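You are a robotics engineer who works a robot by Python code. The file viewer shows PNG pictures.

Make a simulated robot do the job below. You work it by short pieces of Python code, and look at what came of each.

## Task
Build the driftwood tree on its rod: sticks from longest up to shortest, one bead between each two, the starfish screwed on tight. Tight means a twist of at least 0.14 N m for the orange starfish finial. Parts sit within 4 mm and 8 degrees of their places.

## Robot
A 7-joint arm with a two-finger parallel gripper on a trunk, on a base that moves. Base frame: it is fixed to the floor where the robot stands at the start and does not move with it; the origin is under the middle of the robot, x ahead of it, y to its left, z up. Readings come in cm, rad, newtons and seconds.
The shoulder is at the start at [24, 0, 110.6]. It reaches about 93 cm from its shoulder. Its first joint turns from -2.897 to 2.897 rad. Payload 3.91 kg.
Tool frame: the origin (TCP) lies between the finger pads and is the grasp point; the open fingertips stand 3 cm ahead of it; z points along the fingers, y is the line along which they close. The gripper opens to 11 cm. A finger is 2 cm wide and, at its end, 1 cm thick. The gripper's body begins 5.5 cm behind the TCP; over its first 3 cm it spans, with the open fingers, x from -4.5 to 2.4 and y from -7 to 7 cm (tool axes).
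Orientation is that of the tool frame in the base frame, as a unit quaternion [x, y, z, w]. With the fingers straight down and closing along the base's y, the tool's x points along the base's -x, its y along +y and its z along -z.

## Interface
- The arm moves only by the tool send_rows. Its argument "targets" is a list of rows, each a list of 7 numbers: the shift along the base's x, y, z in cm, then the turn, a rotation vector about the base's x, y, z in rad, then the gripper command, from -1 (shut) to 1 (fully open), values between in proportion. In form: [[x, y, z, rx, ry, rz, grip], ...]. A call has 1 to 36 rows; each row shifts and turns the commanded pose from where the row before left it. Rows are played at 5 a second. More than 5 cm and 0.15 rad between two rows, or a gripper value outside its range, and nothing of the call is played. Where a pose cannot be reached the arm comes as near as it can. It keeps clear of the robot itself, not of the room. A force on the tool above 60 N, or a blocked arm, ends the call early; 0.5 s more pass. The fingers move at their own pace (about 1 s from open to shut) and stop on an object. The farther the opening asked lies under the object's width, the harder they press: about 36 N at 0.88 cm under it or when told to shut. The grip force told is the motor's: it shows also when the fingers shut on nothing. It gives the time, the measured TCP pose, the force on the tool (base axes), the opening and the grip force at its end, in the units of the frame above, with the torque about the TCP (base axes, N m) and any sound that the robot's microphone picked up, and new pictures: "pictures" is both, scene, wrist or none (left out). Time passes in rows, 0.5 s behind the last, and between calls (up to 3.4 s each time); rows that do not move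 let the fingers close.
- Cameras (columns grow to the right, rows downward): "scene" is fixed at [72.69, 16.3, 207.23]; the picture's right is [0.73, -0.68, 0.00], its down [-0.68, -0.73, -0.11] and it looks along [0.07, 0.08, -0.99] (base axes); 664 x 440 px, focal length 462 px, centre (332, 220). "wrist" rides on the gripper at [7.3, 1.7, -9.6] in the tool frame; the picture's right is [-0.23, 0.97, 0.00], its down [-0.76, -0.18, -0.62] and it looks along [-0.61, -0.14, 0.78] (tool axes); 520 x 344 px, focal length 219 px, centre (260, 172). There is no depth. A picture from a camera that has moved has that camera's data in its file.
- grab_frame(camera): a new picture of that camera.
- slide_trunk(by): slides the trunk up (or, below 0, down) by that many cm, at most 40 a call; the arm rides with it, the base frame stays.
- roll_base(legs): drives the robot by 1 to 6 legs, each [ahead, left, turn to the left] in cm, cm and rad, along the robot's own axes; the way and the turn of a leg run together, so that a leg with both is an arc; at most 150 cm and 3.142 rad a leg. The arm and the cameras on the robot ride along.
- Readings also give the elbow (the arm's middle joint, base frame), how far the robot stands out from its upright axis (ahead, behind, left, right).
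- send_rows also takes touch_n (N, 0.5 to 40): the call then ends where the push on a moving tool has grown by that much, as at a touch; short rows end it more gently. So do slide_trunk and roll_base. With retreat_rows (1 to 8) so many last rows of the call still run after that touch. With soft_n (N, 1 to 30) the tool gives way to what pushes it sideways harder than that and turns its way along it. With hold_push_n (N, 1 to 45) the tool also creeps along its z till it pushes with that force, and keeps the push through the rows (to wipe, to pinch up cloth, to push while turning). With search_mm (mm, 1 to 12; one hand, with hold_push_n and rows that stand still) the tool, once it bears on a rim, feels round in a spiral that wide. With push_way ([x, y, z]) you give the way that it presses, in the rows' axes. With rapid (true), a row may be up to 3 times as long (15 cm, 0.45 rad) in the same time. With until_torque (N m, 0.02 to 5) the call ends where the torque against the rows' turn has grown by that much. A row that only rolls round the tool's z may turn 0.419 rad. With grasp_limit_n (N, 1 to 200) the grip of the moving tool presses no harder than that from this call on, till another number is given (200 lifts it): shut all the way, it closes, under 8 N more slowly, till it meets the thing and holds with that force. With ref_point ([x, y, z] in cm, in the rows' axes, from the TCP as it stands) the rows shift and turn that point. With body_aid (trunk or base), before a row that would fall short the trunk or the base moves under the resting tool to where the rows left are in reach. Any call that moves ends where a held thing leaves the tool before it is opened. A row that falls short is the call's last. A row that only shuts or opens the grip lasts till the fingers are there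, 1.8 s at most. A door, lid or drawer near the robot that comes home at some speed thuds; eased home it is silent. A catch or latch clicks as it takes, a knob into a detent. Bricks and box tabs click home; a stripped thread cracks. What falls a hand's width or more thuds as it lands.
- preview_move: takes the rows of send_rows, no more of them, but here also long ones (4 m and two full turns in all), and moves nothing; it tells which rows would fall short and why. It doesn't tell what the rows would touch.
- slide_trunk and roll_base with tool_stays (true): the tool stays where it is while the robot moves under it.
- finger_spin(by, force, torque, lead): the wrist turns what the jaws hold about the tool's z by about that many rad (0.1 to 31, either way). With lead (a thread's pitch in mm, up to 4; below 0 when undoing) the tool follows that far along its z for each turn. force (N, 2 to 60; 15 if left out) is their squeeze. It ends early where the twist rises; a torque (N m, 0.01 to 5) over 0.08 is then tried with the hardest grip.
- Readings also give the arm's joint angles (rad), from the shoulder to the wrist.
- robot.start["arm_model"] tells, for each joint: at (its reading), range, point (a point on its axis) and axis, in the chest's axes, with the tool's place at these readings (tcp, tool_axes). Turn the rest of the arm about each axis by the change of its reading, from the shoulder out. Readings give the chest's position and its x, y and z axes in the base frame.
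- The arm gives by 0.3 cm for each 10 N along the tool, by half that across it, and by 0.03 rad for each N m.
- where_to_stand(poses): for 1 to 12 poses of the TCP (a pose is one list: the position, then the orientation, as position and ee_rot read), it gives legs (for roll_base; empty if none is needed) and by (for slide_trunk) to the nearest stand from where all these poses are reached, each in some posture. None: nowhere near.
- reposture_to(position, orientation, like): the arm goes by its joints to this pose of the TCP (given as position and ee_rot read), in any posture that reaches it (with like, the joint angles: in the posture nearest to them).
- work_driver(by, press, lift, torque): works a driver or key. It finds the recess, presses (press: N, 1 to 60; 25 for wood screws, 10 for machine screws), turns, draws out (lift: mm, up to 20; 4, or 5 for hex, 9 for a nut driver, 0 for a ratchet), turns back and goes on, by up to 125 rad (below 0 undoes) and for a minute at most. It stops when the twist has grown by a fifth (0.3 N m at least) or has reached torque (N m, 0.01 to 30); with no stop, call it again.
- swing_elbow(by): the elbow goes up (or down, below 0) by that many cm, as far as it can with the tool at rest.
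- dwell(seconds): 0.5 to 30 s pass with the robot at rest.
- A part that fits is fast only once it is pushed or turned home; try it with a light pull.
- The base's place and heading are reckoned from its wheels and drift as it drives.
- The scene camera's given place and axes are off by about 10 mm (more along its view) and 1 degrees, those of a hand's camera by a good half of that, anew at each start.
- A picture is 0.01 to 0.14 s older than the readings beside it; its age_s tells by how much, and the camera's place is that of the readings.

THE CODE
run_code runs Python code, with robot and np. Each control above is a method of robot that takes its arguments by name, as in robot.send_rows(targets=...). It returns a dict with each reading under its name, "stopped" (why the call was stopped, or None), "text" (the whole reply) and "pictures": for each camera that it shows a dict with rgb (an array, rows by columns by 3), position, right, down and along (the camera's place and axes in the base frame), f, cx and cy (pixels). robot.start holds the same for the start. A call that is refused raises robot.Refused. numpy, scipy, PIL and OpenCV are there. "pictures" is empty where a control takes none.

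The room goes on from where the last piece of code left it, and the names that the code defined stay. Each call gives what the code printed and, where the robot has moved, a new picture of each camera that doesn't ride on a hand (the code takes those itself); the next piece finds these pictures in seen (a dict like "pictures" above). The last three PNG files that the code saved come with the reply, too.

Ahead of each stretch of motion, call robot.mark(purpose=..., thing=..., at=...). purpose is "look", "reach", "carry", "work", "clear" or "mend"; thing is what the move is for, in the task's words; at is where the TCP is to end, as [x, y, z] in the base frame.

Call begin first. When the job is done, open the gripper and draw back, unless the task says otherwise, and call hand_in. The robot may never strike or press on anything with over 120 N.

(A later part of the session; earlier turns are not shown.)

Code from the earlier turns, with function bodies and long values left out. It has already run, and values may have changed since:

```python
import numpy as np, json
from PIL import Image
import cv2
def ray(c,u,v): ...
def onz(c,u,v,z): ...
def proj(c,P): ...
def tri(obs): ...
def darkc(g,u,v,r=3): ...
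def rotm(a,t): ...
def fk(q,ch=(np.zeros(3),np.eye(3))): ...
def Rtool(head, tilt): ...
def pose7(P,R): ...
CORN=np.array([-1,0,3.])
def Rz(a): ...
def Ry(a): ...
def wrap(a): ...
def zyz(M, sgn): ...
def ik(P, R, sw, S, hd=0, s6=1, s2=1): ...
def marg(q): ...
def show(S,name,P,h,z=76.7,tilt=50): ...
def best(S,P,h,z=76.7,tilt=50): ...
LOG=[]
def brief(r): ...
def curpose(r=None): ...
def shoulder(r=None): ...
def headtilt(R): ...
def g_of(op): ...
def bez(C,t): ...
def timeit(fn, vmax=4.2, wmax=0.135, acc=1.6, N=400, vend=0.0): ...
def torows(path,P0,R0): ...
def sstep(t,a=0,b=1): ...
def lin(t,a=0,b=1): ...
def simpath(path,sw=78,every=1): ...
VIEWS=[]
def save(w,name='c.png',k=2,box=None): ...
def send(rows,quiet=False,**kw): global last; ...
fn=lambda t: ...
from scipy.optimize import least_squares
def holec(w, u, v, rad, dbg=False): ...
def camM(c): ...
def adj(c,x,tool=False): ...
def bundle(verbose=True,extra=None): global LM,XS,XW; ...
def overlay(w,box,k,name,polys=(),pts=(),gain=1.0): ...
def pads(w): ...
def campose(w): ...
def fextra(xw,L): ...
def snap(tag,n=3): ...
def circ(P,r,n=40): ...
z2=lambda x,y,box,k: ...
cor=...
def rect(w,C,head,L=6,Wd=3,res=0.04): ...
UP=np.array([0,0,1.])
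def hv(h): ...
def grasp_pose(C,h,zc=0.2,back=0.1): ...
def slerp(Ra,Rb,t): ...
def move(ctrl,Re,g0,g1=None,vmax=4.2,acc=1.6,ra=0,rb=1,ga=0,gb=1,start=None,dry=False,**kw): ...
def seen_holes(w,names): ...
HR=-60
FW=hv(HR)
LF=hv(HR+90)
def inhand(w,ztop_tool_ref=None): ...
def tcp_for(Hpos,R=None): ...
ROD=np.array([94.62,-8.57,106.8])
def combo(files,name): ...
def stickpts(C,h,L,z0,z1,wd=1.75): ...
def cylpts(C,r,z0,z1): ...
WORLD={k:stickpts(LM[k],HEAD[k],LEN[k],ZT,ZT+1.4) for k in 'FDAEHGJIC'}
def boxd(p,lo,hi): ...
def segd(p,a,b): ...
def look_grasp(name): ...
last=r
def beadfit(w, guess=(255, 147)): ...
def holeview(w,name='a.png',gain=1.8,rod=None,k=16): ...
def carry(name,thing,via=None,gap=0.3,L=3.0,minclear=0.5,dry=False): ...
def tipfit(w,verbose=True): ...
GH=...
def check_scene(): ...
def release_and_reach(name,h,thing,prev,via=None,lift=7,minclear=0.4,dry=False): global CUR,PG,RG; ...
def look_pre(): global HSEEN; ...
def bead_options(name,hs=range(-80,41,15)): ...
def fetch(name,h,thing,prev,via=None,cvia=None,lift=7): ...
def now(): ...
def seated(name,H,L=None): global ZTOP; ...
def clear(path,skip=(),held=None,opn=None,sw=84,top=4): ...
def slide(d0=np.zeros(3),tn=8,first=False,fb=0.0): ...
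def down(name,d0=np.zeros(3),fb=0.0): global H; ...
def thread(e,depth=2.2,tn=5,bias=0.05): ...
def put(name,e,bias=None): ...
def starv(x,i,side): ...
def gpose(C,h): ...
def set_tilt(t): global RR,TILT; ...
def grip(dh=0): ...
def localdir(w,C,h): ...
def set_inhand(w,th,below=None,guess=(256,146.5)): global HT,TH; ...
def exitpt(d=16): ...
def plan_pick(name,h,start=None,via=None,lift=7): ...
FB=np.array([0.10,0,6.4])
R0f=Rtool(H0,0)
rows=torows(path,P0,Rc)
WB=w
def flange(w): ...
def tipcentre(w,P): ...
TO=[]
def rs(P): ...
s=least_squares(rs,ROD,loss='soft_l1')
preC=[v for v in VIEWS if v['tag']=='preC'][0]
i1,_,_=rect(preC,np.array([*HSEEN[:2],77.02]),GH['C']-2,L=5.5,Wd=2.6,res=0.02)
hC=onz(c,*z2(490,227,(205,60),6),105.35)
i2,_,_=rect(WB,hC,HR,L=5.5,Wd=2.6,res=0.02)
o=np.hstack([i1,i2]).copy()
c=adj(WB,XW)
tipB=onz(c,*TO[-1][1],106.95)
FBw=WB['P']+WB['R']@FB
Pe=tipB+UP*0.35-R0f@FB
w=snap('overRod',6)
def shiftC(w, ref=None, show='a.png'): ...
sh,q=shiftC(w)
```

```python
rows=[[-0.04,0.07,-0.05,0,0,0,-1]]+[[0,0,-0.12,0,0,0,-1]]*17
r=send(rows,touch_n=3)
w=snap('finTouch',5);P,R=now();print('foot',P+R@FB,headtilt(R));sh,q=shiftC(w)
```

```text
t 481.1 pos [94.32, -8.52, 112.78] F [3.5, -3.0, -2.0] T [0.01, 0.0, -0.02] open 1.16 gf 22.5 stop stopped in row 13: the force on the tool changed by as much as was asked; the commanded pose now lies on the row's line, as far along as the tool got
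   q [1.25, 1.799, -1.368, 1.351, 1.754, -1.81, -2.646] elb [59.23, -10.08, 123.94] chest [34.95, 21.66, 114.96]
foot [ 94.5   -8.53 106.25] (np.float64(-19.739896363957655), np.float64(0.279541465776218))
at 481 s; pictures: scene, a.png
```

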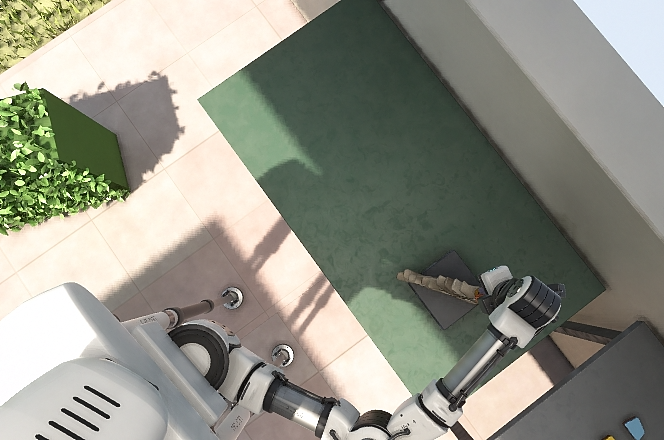

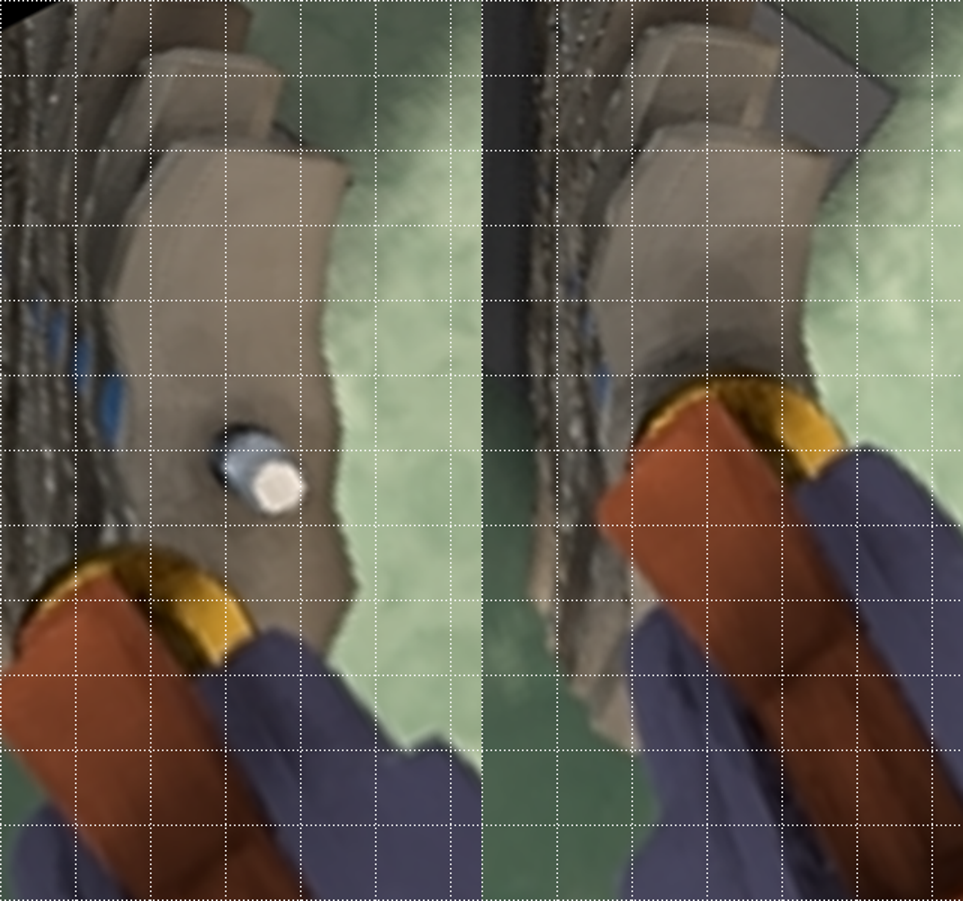

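```python
P,R=now()
robot.mark(purpose='work',thing='starfish finial',at=list(map(float,P+[0.05,-0.05,-0.7])))
ref=R@np.array([0.10,0,0])
rows=[[0.05,-0.045,-0.1,0,0,0,-1]]+[[0,0,-0.02*a,0,0,-a,-1] for a in [0.12]+[0.22]*8+[0.12]]+[[0,0,0,0,0,0,-1]]*3
r=send(rows,until_torque=0.12,grasp_limit_n=10,ref_point=list(map(float,ref)));print(r['text'])
w=snap('turn1',3);P,R=now();print('foot',P+R@FB,headtilt(R));save(w,'a.png',4,(180,60,340,210))
```

```text
t 484.0 pos [94.58, -8.52, 112.64] F [-2.1, -2.2, -0.2] T [0.01, 0.0, 0.05] open 1.17 gf 11.2 stop None
   q [1.251, 1.881, -1.475, 1.34, 1.852, -1.735, -0.66] elb [59.23, -9.6, 126.49] chest [35.03, 21.52, 115.08]
clock: 484.0
position: [94.58, -8.52, 112.64]
ee_rot: [-0.384, 0.923, -0.001, -0.002]
contact_force: [-2.1, -2.2, -0.2]
mean force: [-1.81, -2.17, -0.13]
ft_torque: [0.01, 0.0, 0.05]
opening: 1.17
gripper_force: 11.2
joint angles: [1.251, 1.881, -1.475, 1.34, 1.852, -1.735, -0.66]
elbow: [59.23, -9.6, 126.49]
joints allow a turn about the tool's z of: [2.967, -2.269]
trunk travel left (down, up): [-66.5, 1.7]
robot x, y, heading: [20.86, 21.6, 0.004]
stands out: [79.2, 34.0, 34.0, 38.7]
chest position: [35.03, 21.52, 115.08]
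chest axes: [[1.0, 0.004, 0.0002], [-0.004, 1.0, 0.0002], [-0.0002, -0.0002, 1.0]]
foot [ 94.51  -8.57 106.14] (np.float64(-134.79318296707356), np.float64(0.2451591954960819))
at 484 s; pictures: scene, a.png
```

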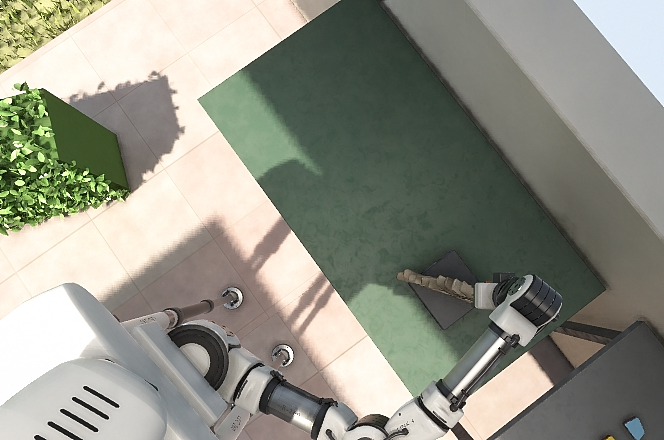

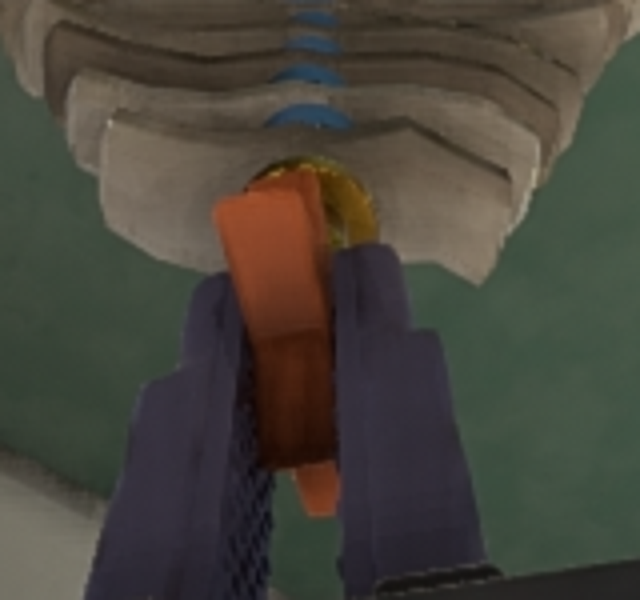

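```python
TURN=2.0;ZLOG=[]
def stroke(ang,d0=(0,0,0),refx=0.12,step=0.25,tq=0.12,pitch=0.02,lim=10,pre=()):
    global TURN
    P,R=now();h0=headtilt(R)[0];q0=last['joint angles'][6]
    n=int(np.ceil(ang/step-0.5));st=ang/(n);seq=[st/2]+[st]*(n-1)+[st/2]
    rows=list(pre)+[[(d0[0]/2 if i<2 else 0),(d0[1]/2 if i<2 else 0),(d0[2]/2 if i<2 else 0)-pitch*a,0,0,-a,-1] for i,a in enumerate(seq)]+[[0,0,0,0,0,0,-1]]*2
    r=send([list(map(float,x)) for x in rows],quiet=True,until_torque=tq,grasp_limit_n=lim,ref_point=list(map(float,R@np.array([refx,0,0]))))
    P,R=now();dh=np.radians(h0-headtilt(R)[0])%(2*np.pi);dh=dh-2*np.pi if dh>ang+1 else dh;TURN+=dh
    ZLOG.append((TURN,P[2],r.get('mean force')))
    print('t',r['clock'],'turned %.2f total %.2f'%(dh,TURN),'P',P,'Fmean',r.get('mean force'),'F',r['contact_force'],'T',r['ft_torque'],'open',r['opening'],'gf',r['gripper_force'],'q7',r['joint angles'][6],'stop',r['stopped'],[l for l in r['text'].split('\n') if 'sound' in l.lower() or 'heard' in l.lower()])
    return r
print(robot.preview_move(targets=[[0,0,0,0,0,-0.85,-1]]*4)['text'])
r=stroke(3.3,d0=(-0.025,-0.03,-0.08))
w=snap('turn2',3);save(w,'a.png',4,(180,60,340,210));print(r['text'])
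```

```text
every row is in reach
t 487.3 turned 3.29 total 5.29 P [ 94.42  -8.57 112.4 ] Fmean [0.95, 0.21, 4.32] F [1.6, 0.8, 3.6] T [-0.01, 0.05, 0.03] open 1.17 gf 10.9 q7 2.597 stop None []
clock: 487.3
position: [94.44, -8.55, 112.47]
ee_rot: [0.95, 0.312, 0.004, -0.001]
contact_force: [1.6, 0.8, 3.6]
mean force: [0.95, 0.21, 4.32]
ft_torque: [-0.01, 0.05, 0.03]
opening: 1.17
gripper_force: 10.9
joint angles: [1.267, 1.979, -1.599, 1.347, 1.979, -1.628, 2.597]
elbow: [58.18, -8.73, 129.26]
joints allow a turn about the tool's z of: [0.349, -5.585]
trunk travel left (down, up): [-66.5, 1.7]
robot x, y, heading: [20.87, 21.61, 0.004]
stands out: [82.8, 34.0, 34.0, 38.5]
chest position: [35.03, 21.56, 115.13]
chest axes: [[1.0, 0.0041, 0.0002], [-0.0041, 1.0, -0.0002], [-0.0002, 0.0002, 1.0]]
at 487 s; pictures: scene, a.png
```

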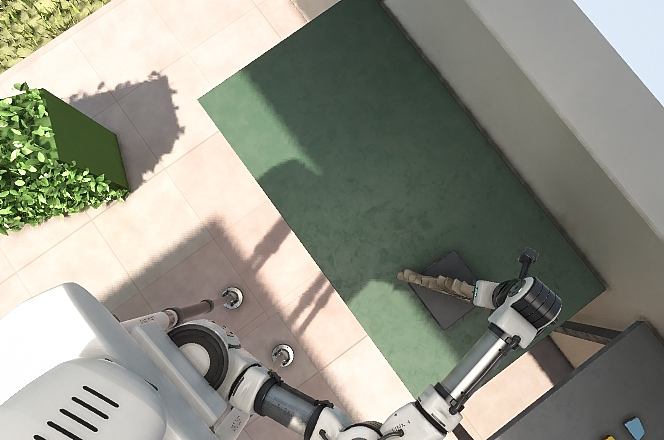

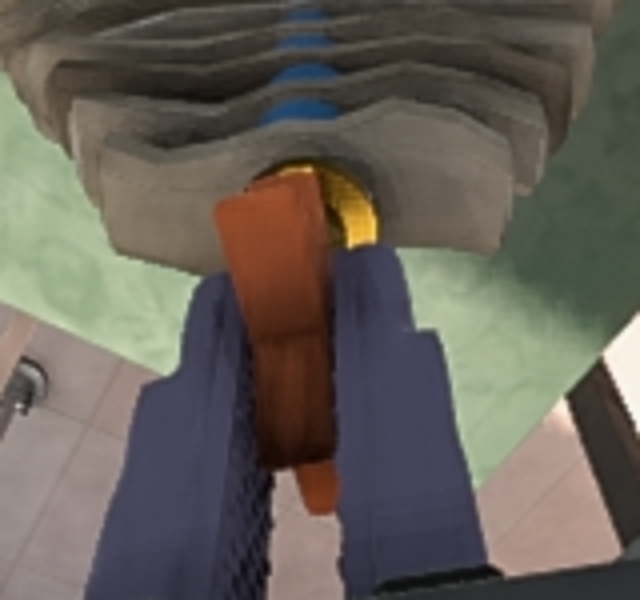

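```python
GW=g_of(7.4)
def regrip(d0=(0,0,0),lim=10,back=np.pi):
    seq=np.array([0.22]+[0.4]*7+[0.2]);seq=seq*back/seq.sum()
    rows=[[0,0,0,0,0,0,GW]]+[[d0[0]/9,d0[1]/9,d0[2]/9,0,0,a,GW] for a in seq]+[[0,0,0,0,0,0,GW],[0,0,0,0,0,0,-1],[0,0,0,0,0,0,-1]]
    r=send([list(map(float,x)) for x in rows],quiet=True,grasp_limit_n=lim)
    print('  regrip: Fmean',r.get('mean force'),'T',r['ft_torque'],'open',r['opening'],'gf',r['gripper_force'],'q7',r['joint angles'][6],'stop',r['stopped']);return r
WT0=w
P,R=now();d0=R@np.array([0.12,0,0])+np.array([0.95,0.21,0])/67+UP*0.1
r=regrip(d0)
w=snap('re1',3);save(w,'t0.png',4,(180,60,340,210))
F=np.array(r.get('mean force') or r['contact_force'])
if 1.0<r['opening']<1.35 and r['stopped'] is None:
    r=stroke(np.pi,d0=(F[0]/67,F[1]/67,-0.03),refx=0)
    w=snap('turn3',3);save(w,'t1.png',4,(180,60,340,210));combo(['t0.png','t1.png'],'a.png')
```

```text
regrip: Fmean [-0.06, 0.1, 0.06] T [-0.01, -0.03, 0.0] open 1.17 gf 14.0 q7 -0.49 stop None
t 499.2 turned 3.15 total 8.44 P [ 94.46  -8.52 112.26] Fmean [-2.52, -1.31, 0.37] F [-2.7, -1.4, -0.6] T [0.0, -0.02, 0.03] open 1.17 gf 13.9 q7 2.608 stop None []
at 499 s; pictures: scene, a.png
```

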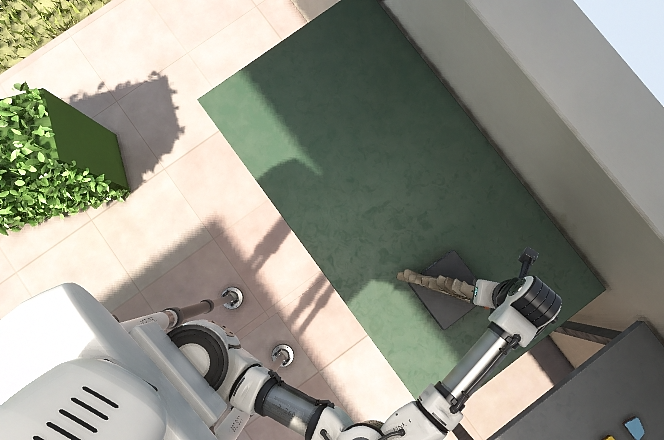

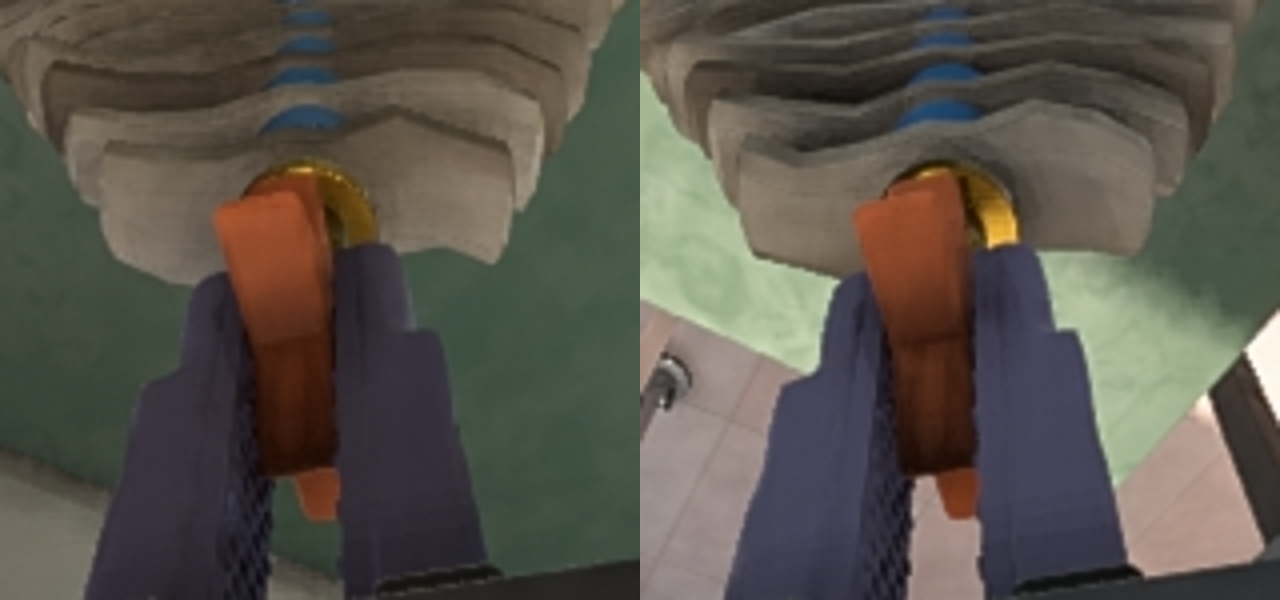

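```python
def cycle(n):
    for i in range(n):
        F=np.array(last.get('mean force') or last['contact_force'])
        r=regrip((F[0]/110,F[1]/110,0))
        if not(1.0<r['opening']<1.35) or r['stopped']: print('CHECK');return False
        F=np.array(r.get('mean force') or r['contact_force'])
        r=stroke(np.pi,d0=(F[0]/80,F[1]/80,-0.01),refx=0)
        if r['stopped'] or r['opening']>1.25 or abs(r['ft_torque'][2])>0.1: return False
    return True
go=cycle(3)
w=snap('turn4',3);save(WT0,'t0.png',5,(195,70,325,190));save(w,'t1.png',5,(195,70,325,190));combo(['t0.png','t1.png'],'a.png')
```

```text
regrip: Fmean [0.01, 0.01, -0.01] T [-0.01, -0.02, -0.03] open 1.17 gf 10.8 q7 -0.489 stop None
t 511.1 turned 3.14 total 11.58 P [ 94.53  -8.48 112.25] Fmean [0.55, -0.32, 0.34] F [0.8, -0.1, 0.2] T [-0.01, 0.03, -0.01] open 1.17 gf 11.1 q7 2.604 stop None []
  regrip: Fmean [0.09, -0.08, 0.1] T [-0.04, -0.03, 0.01] open 1.17 gf 10.7 q7 -0.492 stop None
t 522.8 turned 3.15 total 14.73 P [ 94.49  -8.54 112.25] Fmean [-2.95, -1.87, 0.2] F [-1.9, -1.4, 0.1] T [0.01, 0.0, 0.02] open 1.17 gf 11.1 q7 2.613 stop None []
  regrip: Fmean [0.09, 0.04, -0.06] T [-0.01, -0.03, -0.01] open 1.17 gf 14.6 q7 -0.485 stop None
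t 534.3 turned 3.15 total 17.87 P [ 94.46  -8.54 112.15] Fmean [-2.9, -1.37, -0.16] F [-3.3, -0.5, -0.3] T [-0.05, 0.03, 0.03] open 1.17 gf 14.2 q7 2.613 stop None []
at 534 s; pictures: scene, a.png
```

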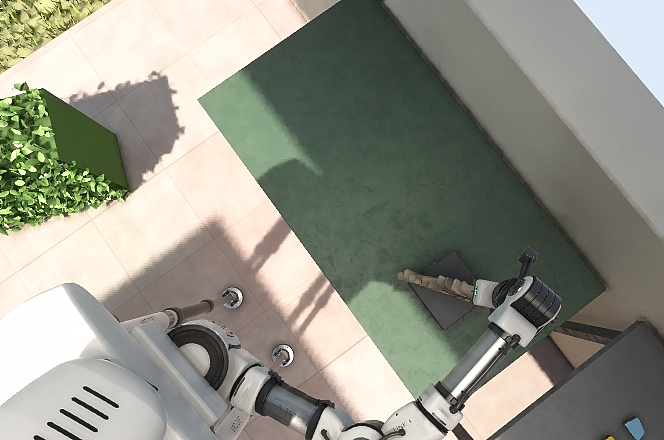

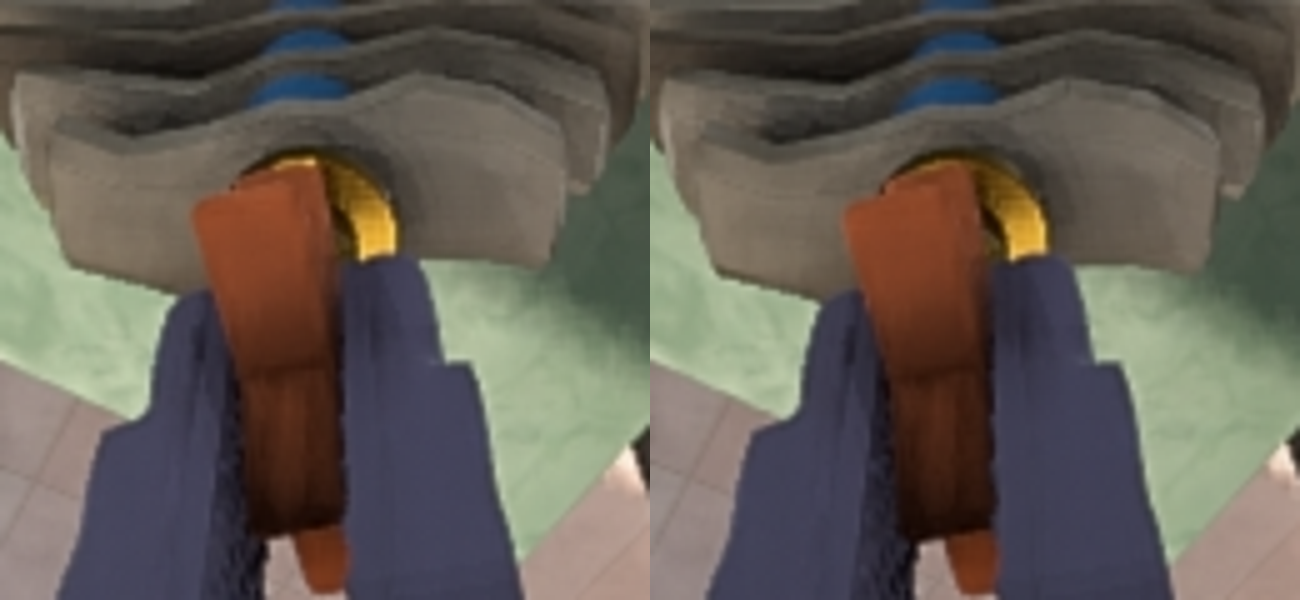

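```python
go=cycle(4)
w=snap('turn5',3);save(WT0,'t0.png',5,(195,70,325,190));save(w,'t1.png',5,(195,70,325,190));combo(['t0.png','t1.png'],'a.png')
```

```text
regrip: Fmean [0.06, -0.16, 0.02] T [-0.04, -0.01, -0.01] open 1.17 gf 12.5 q7 -0.485 stop None
t 546.0 turned 3.15 total 21.02 P [ 94.49  -8.56 112.25] Fmean [-2.28, -2.04, 0.33] F [-2.0, -1.6, 0.1] T [0.07, -0.02, 0.07] open 1.17 gf 12.4 q7 2.616 stop None []
  regrip: Fmean [-0.02, 0.0, 0.01] T [-0.04, -0.04, 0.0] open 1.17 gf 14.2 q7 -0.485 stop None
t 557.7 turned 3.14 total 24.17 P [ 94.46  -8.55 112.14] Fmean [-2.99, 1.88, 0.03] F [-2.8, 2.7, -0.9] T [0.05, 0.04, 0.03] open 1.17 gf 14.1 q7 2.611 stop None []
  regrip: Fmean [0.03, -0.05, 0.01] T [-0.05, -0.04, -0.02] open 1.17 gf 13.7 q7 -0.483 stop None
t 567.6 turned 0.75 total 24.92 P [ 94.49  -8.57 112.16] Fmean None F [0.4, 0.2, 0.0] T [-0.03, 0.05, -0.05] open 1.17 gf 14.5 q7 0.267 stop stopped in row 6: the torque grew by the amount asked; the commanded pose is now the measured one []
at 568 s; pictures: scene, a.png
```

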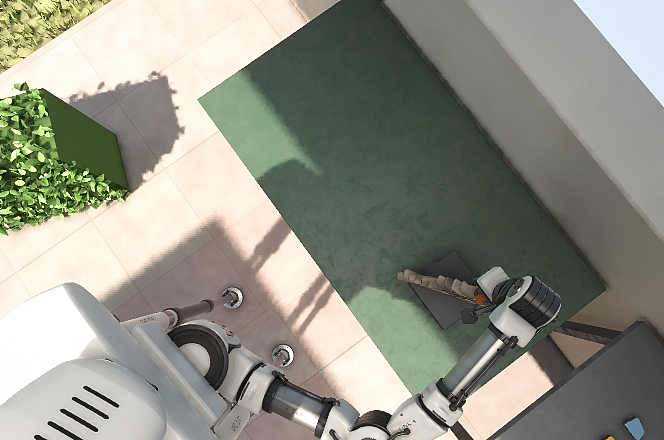

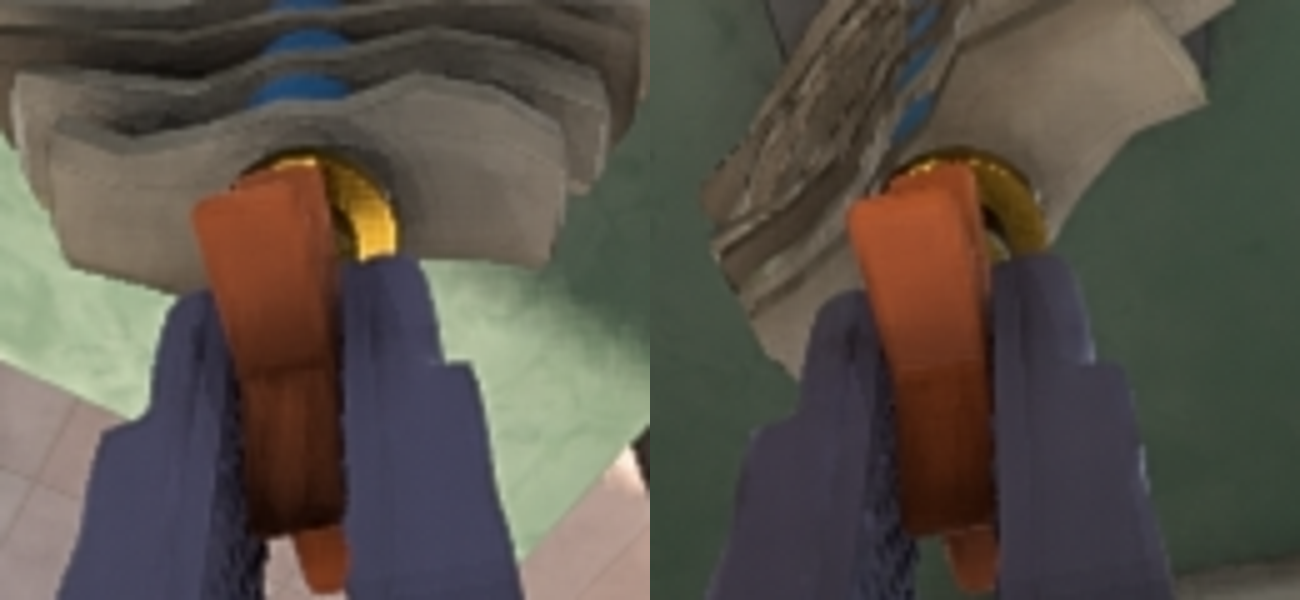

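```python
r=send([[0,0,0,0,0,0,-1]]*3,grasp_limit_n=22);print(r.get('mean force'))
WA=snap('pretight',4);h0=headtilt(WA['R'])[0];q0=r['joint angles'][6]
r=send([[0,0,0,0,0,-0.012,-1]]*12,until_torque=0.2);print(r['text'])
w=snap('tight1',4);print('turned',np.radians(h0-headtilt(w['R'])[0]),r['joint angles'][6]-q0)
save(WA,'t0.png',4,(180,40,350,190));save(w,'t1.png',4,(180,40,350,190));combo(['t0.png','t1.png'],'a.png')
```

```text
t 568.2 pos [94.49, -8.48, 112.29] F [-0.1, -0.2, -0.2] T [-0.01, 0.0, -0.03] open 1.16 gf 22.2 stop None
   q [1.248, 1.806, -1.391, 1.347, 1.768, -1.794, 0.267] elb [59.44, -10.32, 123.89] chest [34.96, 21.62, 115.18]
[0.21, -0.05, 0.02]
t 570.2 pos [94.49, -8.48, 112.29] F [-0.3, -0.2, -0.6] T [-0.03, -0.05, 0.0] open 1.16 gf 22.2 stop stopped in row 5: the torque grew by the amount asked; the commanded pose is now the measured one
   q [1.248, 1.806, -1.391, 1.347, 1.766, -1.796, 0.312] elb [59.44, -10.32, 123.89] chest [34.96, 21.62, 115.19]
clock: 570.2
position: [94.49, -8.48, 112.29]
ee_rot: [0.083, 0.997, 0.001, 0.0]
contact_force: [-0.3, -0.2, -0.6]
ft_torque: [-0.03, -0.05, 0.0]
opening: 1.16
gripper_force: 22.2
joint angles: [1.248, 1.806, -1.391, 1.347, 1.766, -1.796, 0.312]
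elbow: [59.44, -10.32, 123.89]
joints allow a turn about the tool's z of: [2.793, -3.316]
trunk travel left (down, up): [-66.6, 1.7]
robot x, y, heading: [20.86, 21.61, 0.004]
stands out: [78.1, 34.0, 34.0, 38.9]
chest position: [34.96, 21.62, 115.19]
chest axes: [[1.0, 0.004, 0.0], [-0.004, 1.0, 0.0], [0.0, 0.0, 1.0]]
stopped in row 5: the torque grew by the amount asked; the commanded pose is now the measured one
turned 0.04575814804795672 0.044999999999999984
at 570 s; pictures: scene, a.png
```

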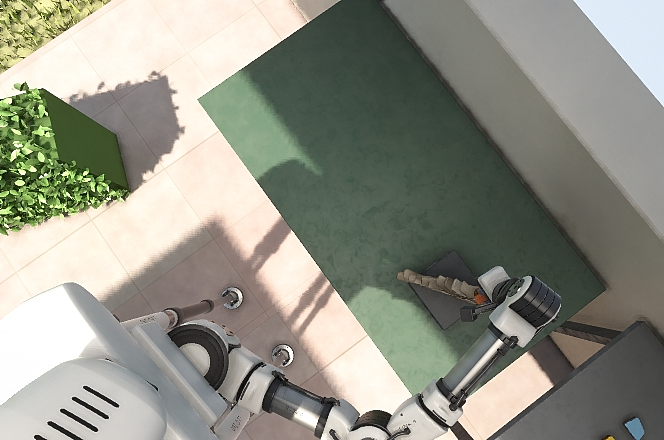

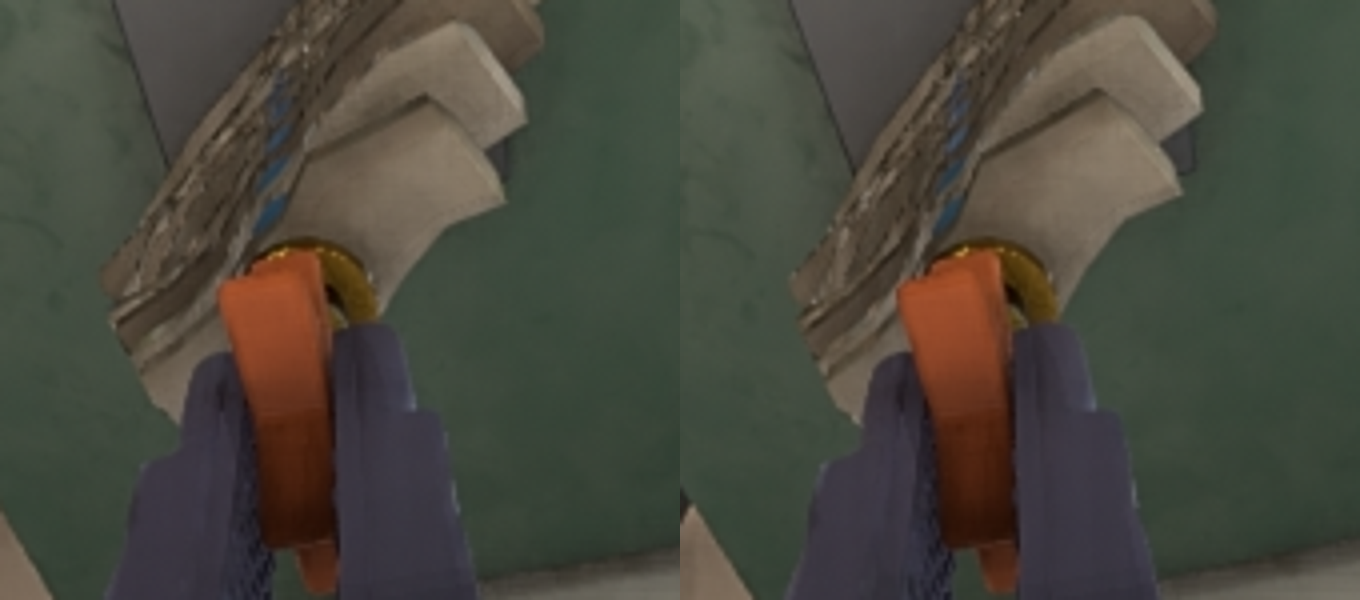

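```python
q0=last['joint angles'][6]
r=send([[0,0,0,0,0,-0.006,-1]]*3+[[0,0,0,0,0,0,-1]]*2,until_torque=0.3)
ts=[r['ft_torque'][2]]
for i in range(3):
    r=robot.dwell(seconds=0.5);last=r;ts.append(r['ft_torque'][2])
print(ts,np.mean(ts),'dq7',r['joint angles'][6]-q0);print(r['text'])
```

```text
t 571.7 pos [94.49, -8.47, 112.29] F [2.0, -1.7, -0.5] T [0.0, 0.01, 0.2] open 1.16 gf 21.8 stop None
   q [1.25, 1.806, -1.389, 1.349, 1.766, -1.794, 0.321] elb [59.44, -10.32, 123.89] chest [34.99, 21.6, 115.17]
[0.2, 0.19, 0.18, 0.2] 0.1925 dq7 0.009000000000000008
clock: 573.2
position: [94.49, -8.47, 112.29]
ee_rot: [0.086, 0.996, 0.0, 0.0]
contact_force: [2.4, -1.9, 0.1]
mean force: [2.46, -2.15, 0.02]
ft_torque: [-0.02, -0.02, 0.2]
opening: 1.16
gripper_force: 21.4
joint angles: [1.25, 1.806, -1.389, 1.349, 1.766, -1.794, 0.321]
elbow: [59.44, -10.32, 123.89]
trunk travel left (down, up): [-66.6, 1.7]
robot x, y, heading: [20.86, 21.6, 0.004]
stands out: [78.1, 34.0, 34.0, 38.9]
chest position: [34.99, 21.6, 115.17]
chest axes: [[1.0, 0.004, -0.0004], [-0.004, 1.0, 0.0002], [0.0004, -0.0002, 1.0]]
at 573 s; pictures: scene
```

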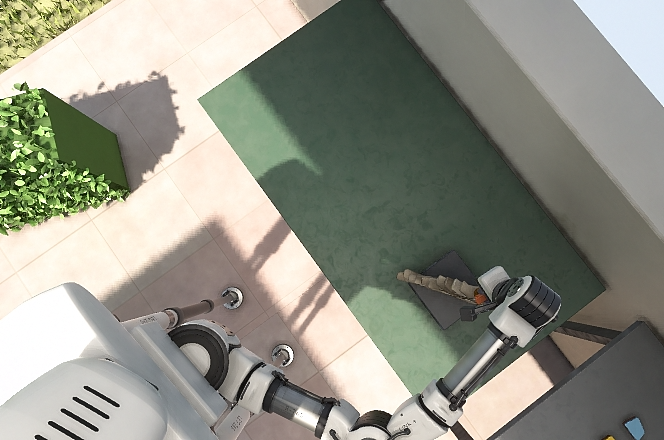

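```python
P0,Rc=now();hx=Rc[:,0]*[1,1,0];Pe=P0+hx*22+UP*2.0
WORLD['fin']=np.vstack([cylpts(ROD,1.4,105.4,106.2),stickpts(ROD,headtilt(Rc)[0],6,108,113.3,0.6)])
C=[P0,P0+UP*2.5+hx*3,P0+UP*3+hx*12,Pe]
path=timeit(lambda t:(bez(C,t),Rc,GW+(1-GW)*sstep(t,0.2,0.7)),vmax=3.2,acc=0.8)
m=clear(path);rows=torows(path,P0,Rc);pv=robot.preview_move(targets=rows)['text'];print(pv)
if m>1.5 and pv=='every row is in reach':
    robot.mark(purpose='clear',thing='starfish finial',at=list(map(float,Pe)))
    r=send([[0,0,0,0,0,0,GW]]+rows,grasp_limit_n=200);print(r['text'])
    w=snap('final',5);save(w,'a.png',3)
    S=robot.grab_frame(camera='scene')['pictures']['scene'];overlay(S,(385,230,525,345),8,'b.png',[],[c_[0] for c_ in cor])
```

```text
clear: fin/finger 3.0@1, tC/finger 4.1@0, rod/finger 4.1@0, fin/body 4.6@0 | rows 12
every row is in reach
t 576.8 pos [72.76, -4.7, 114.44] F [0.3, 0.6, -0.3] T [0.02, 0.04, 0.03] open 11.0 gf 0.1 stop None
   q [1.848, 1.831, -1.168, 2.059, 1.998, -1.787, 0.496] elb [38.69, -12.37, 125.73] chest [34.84, 21.67, 115.23]
clock: 576.8
position: [72.76, -4.7, 114.44]
ee_rot: [0.09, 0.996, 0.0, 0.0]
contact_force: [0.3, 0.6, -0.3]
ft_torque: [0.02, 0.04, 0.03]
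opening: 11.0
gripper_force: 0.1
joint angles: [1.848, 1.831, -1.168, 2.059, 1.998, -1.787, 0.496]
elbow: [38.69, -12.37, 125.73]
joints allow a turn about the tool's z of: [0.524, -3.491]
trunk travel left (down, up): [-66.6, 1.7]
robot x, y, heading: [20.86, 21.6, 0.004]
stands out: [56.5, 34.0, 34.0, 41.1]
chest position: [34.84, 21.67, 115.23]
chest axes: [[1.0, 0.004, 0.0001], [-0.004, 1.0, -0.0001], [-0.0001, 0.0001, 1.0]]
at 577 s; pictures: scene, a.png, b.png
```

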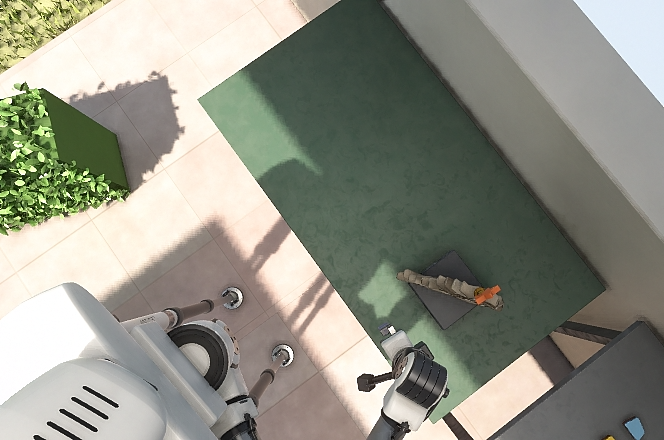

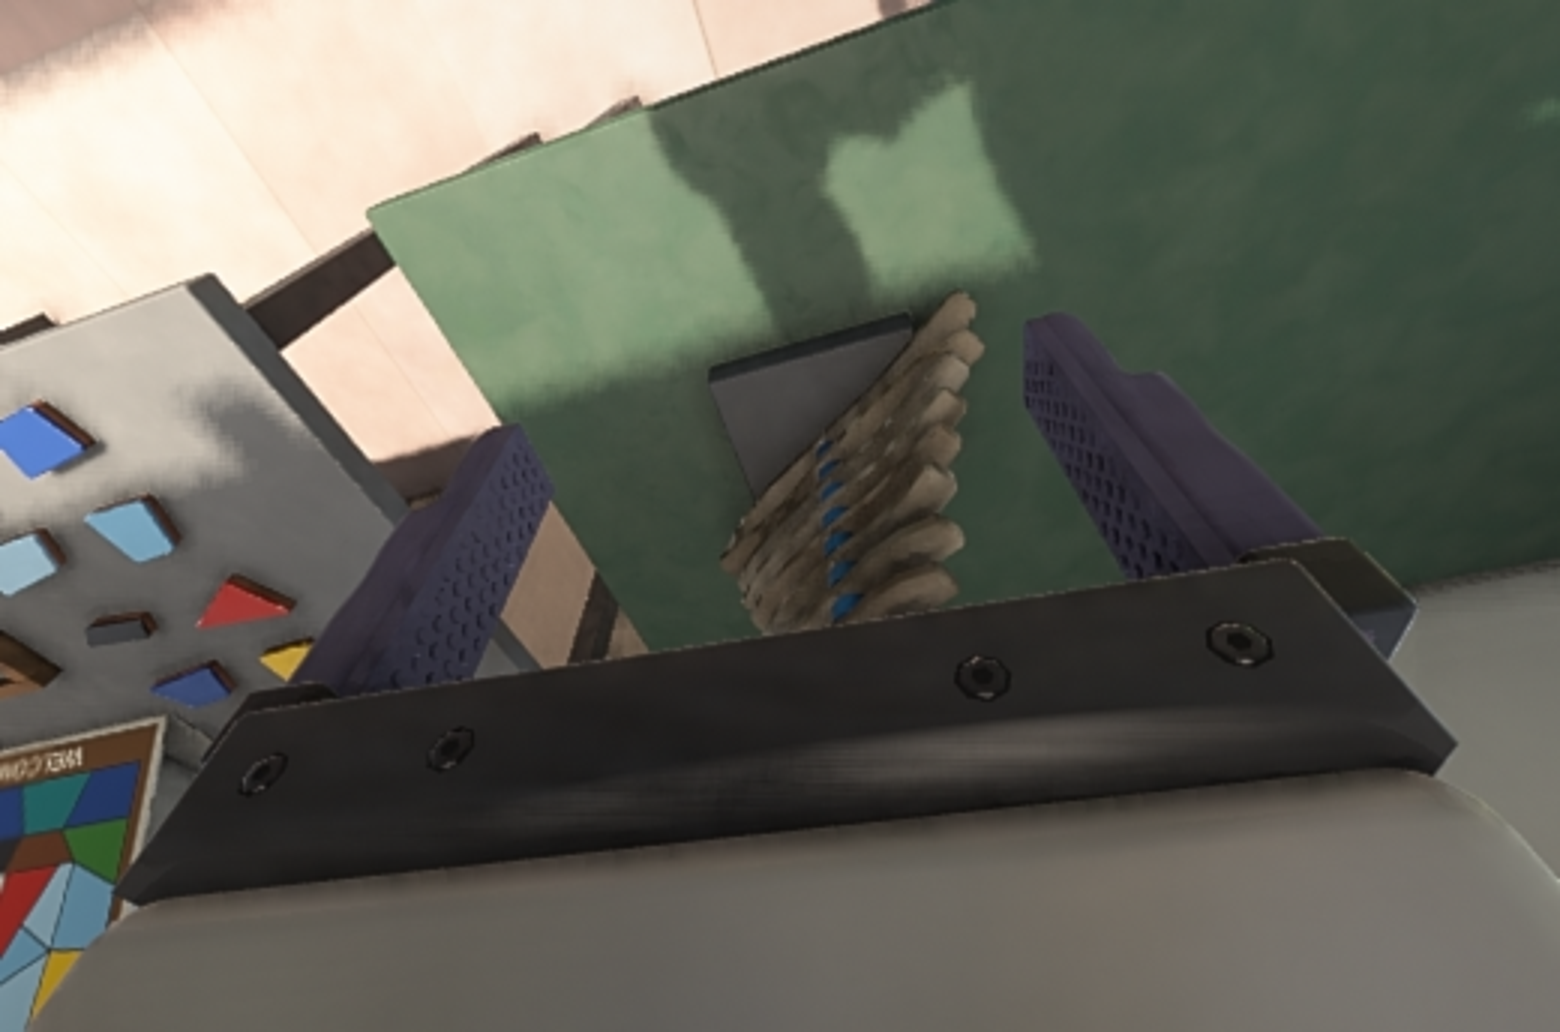

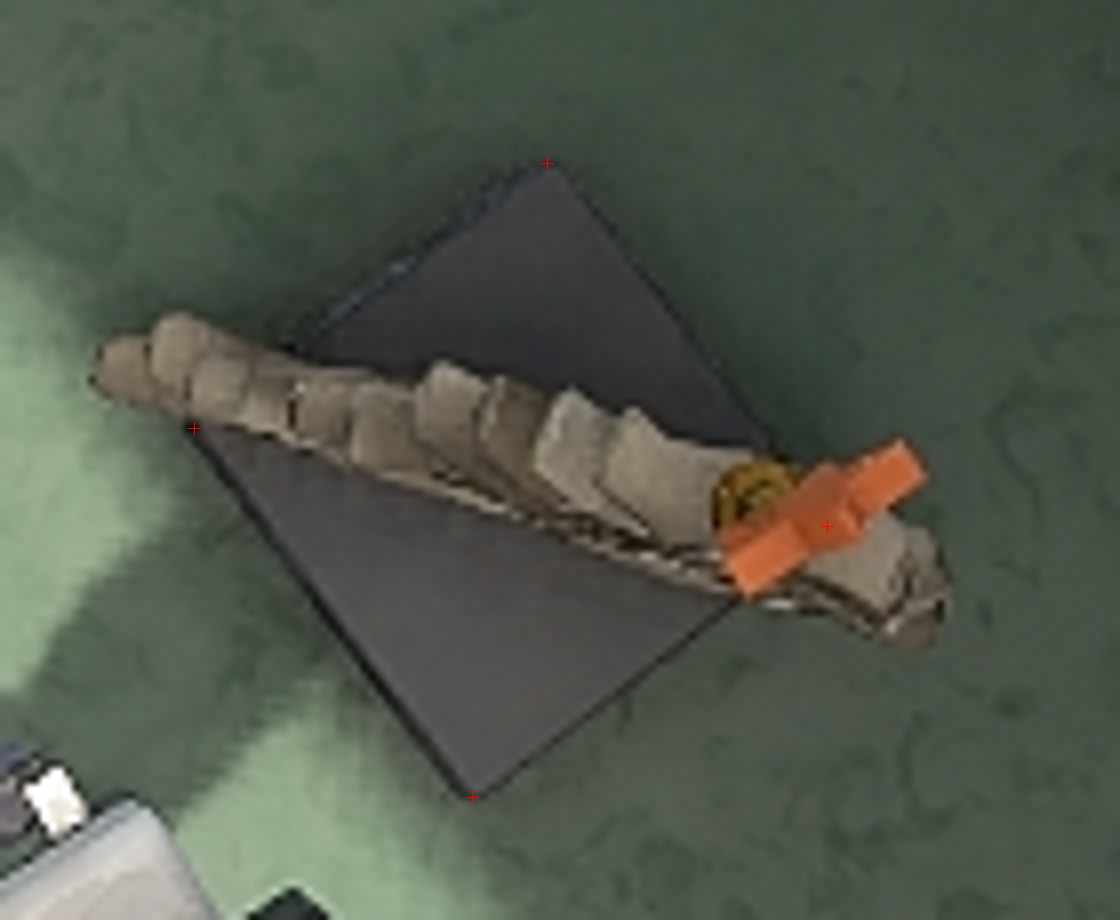

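```python
known=('clock','position','ee_rot','contact_force','mean force','ft_torque','opening','gripper_force','joint','elbow','trunk','robot x','stands out','chest')
odd={}
for t in LOG:
    for l in t.split('\n'):
        if not l.startswith(known):
            k=''.join(c for c in l if not c.isdigit())[:110];odd[k]=odd.get(k,0)+1
print(odd)
print('largest force read',max(np.linalg.norm(json.loads(l.split(': ')[1])) for t in LOG for l in t.split('\n') if l.startswith('contact_force')))
```

```text
{'stopped in row : the force on the tool changed by as much as was asked; the commanded pose now lies on the row': 30, 'stopped in row : the torque grew by the amount asked; the commanded pose is now the measured one': 2}
largest force read 6.4389440128021
at 577 s; pictures: none, as the robot has not moved
```

Request:
hand_in()

```text
Handed in.
```

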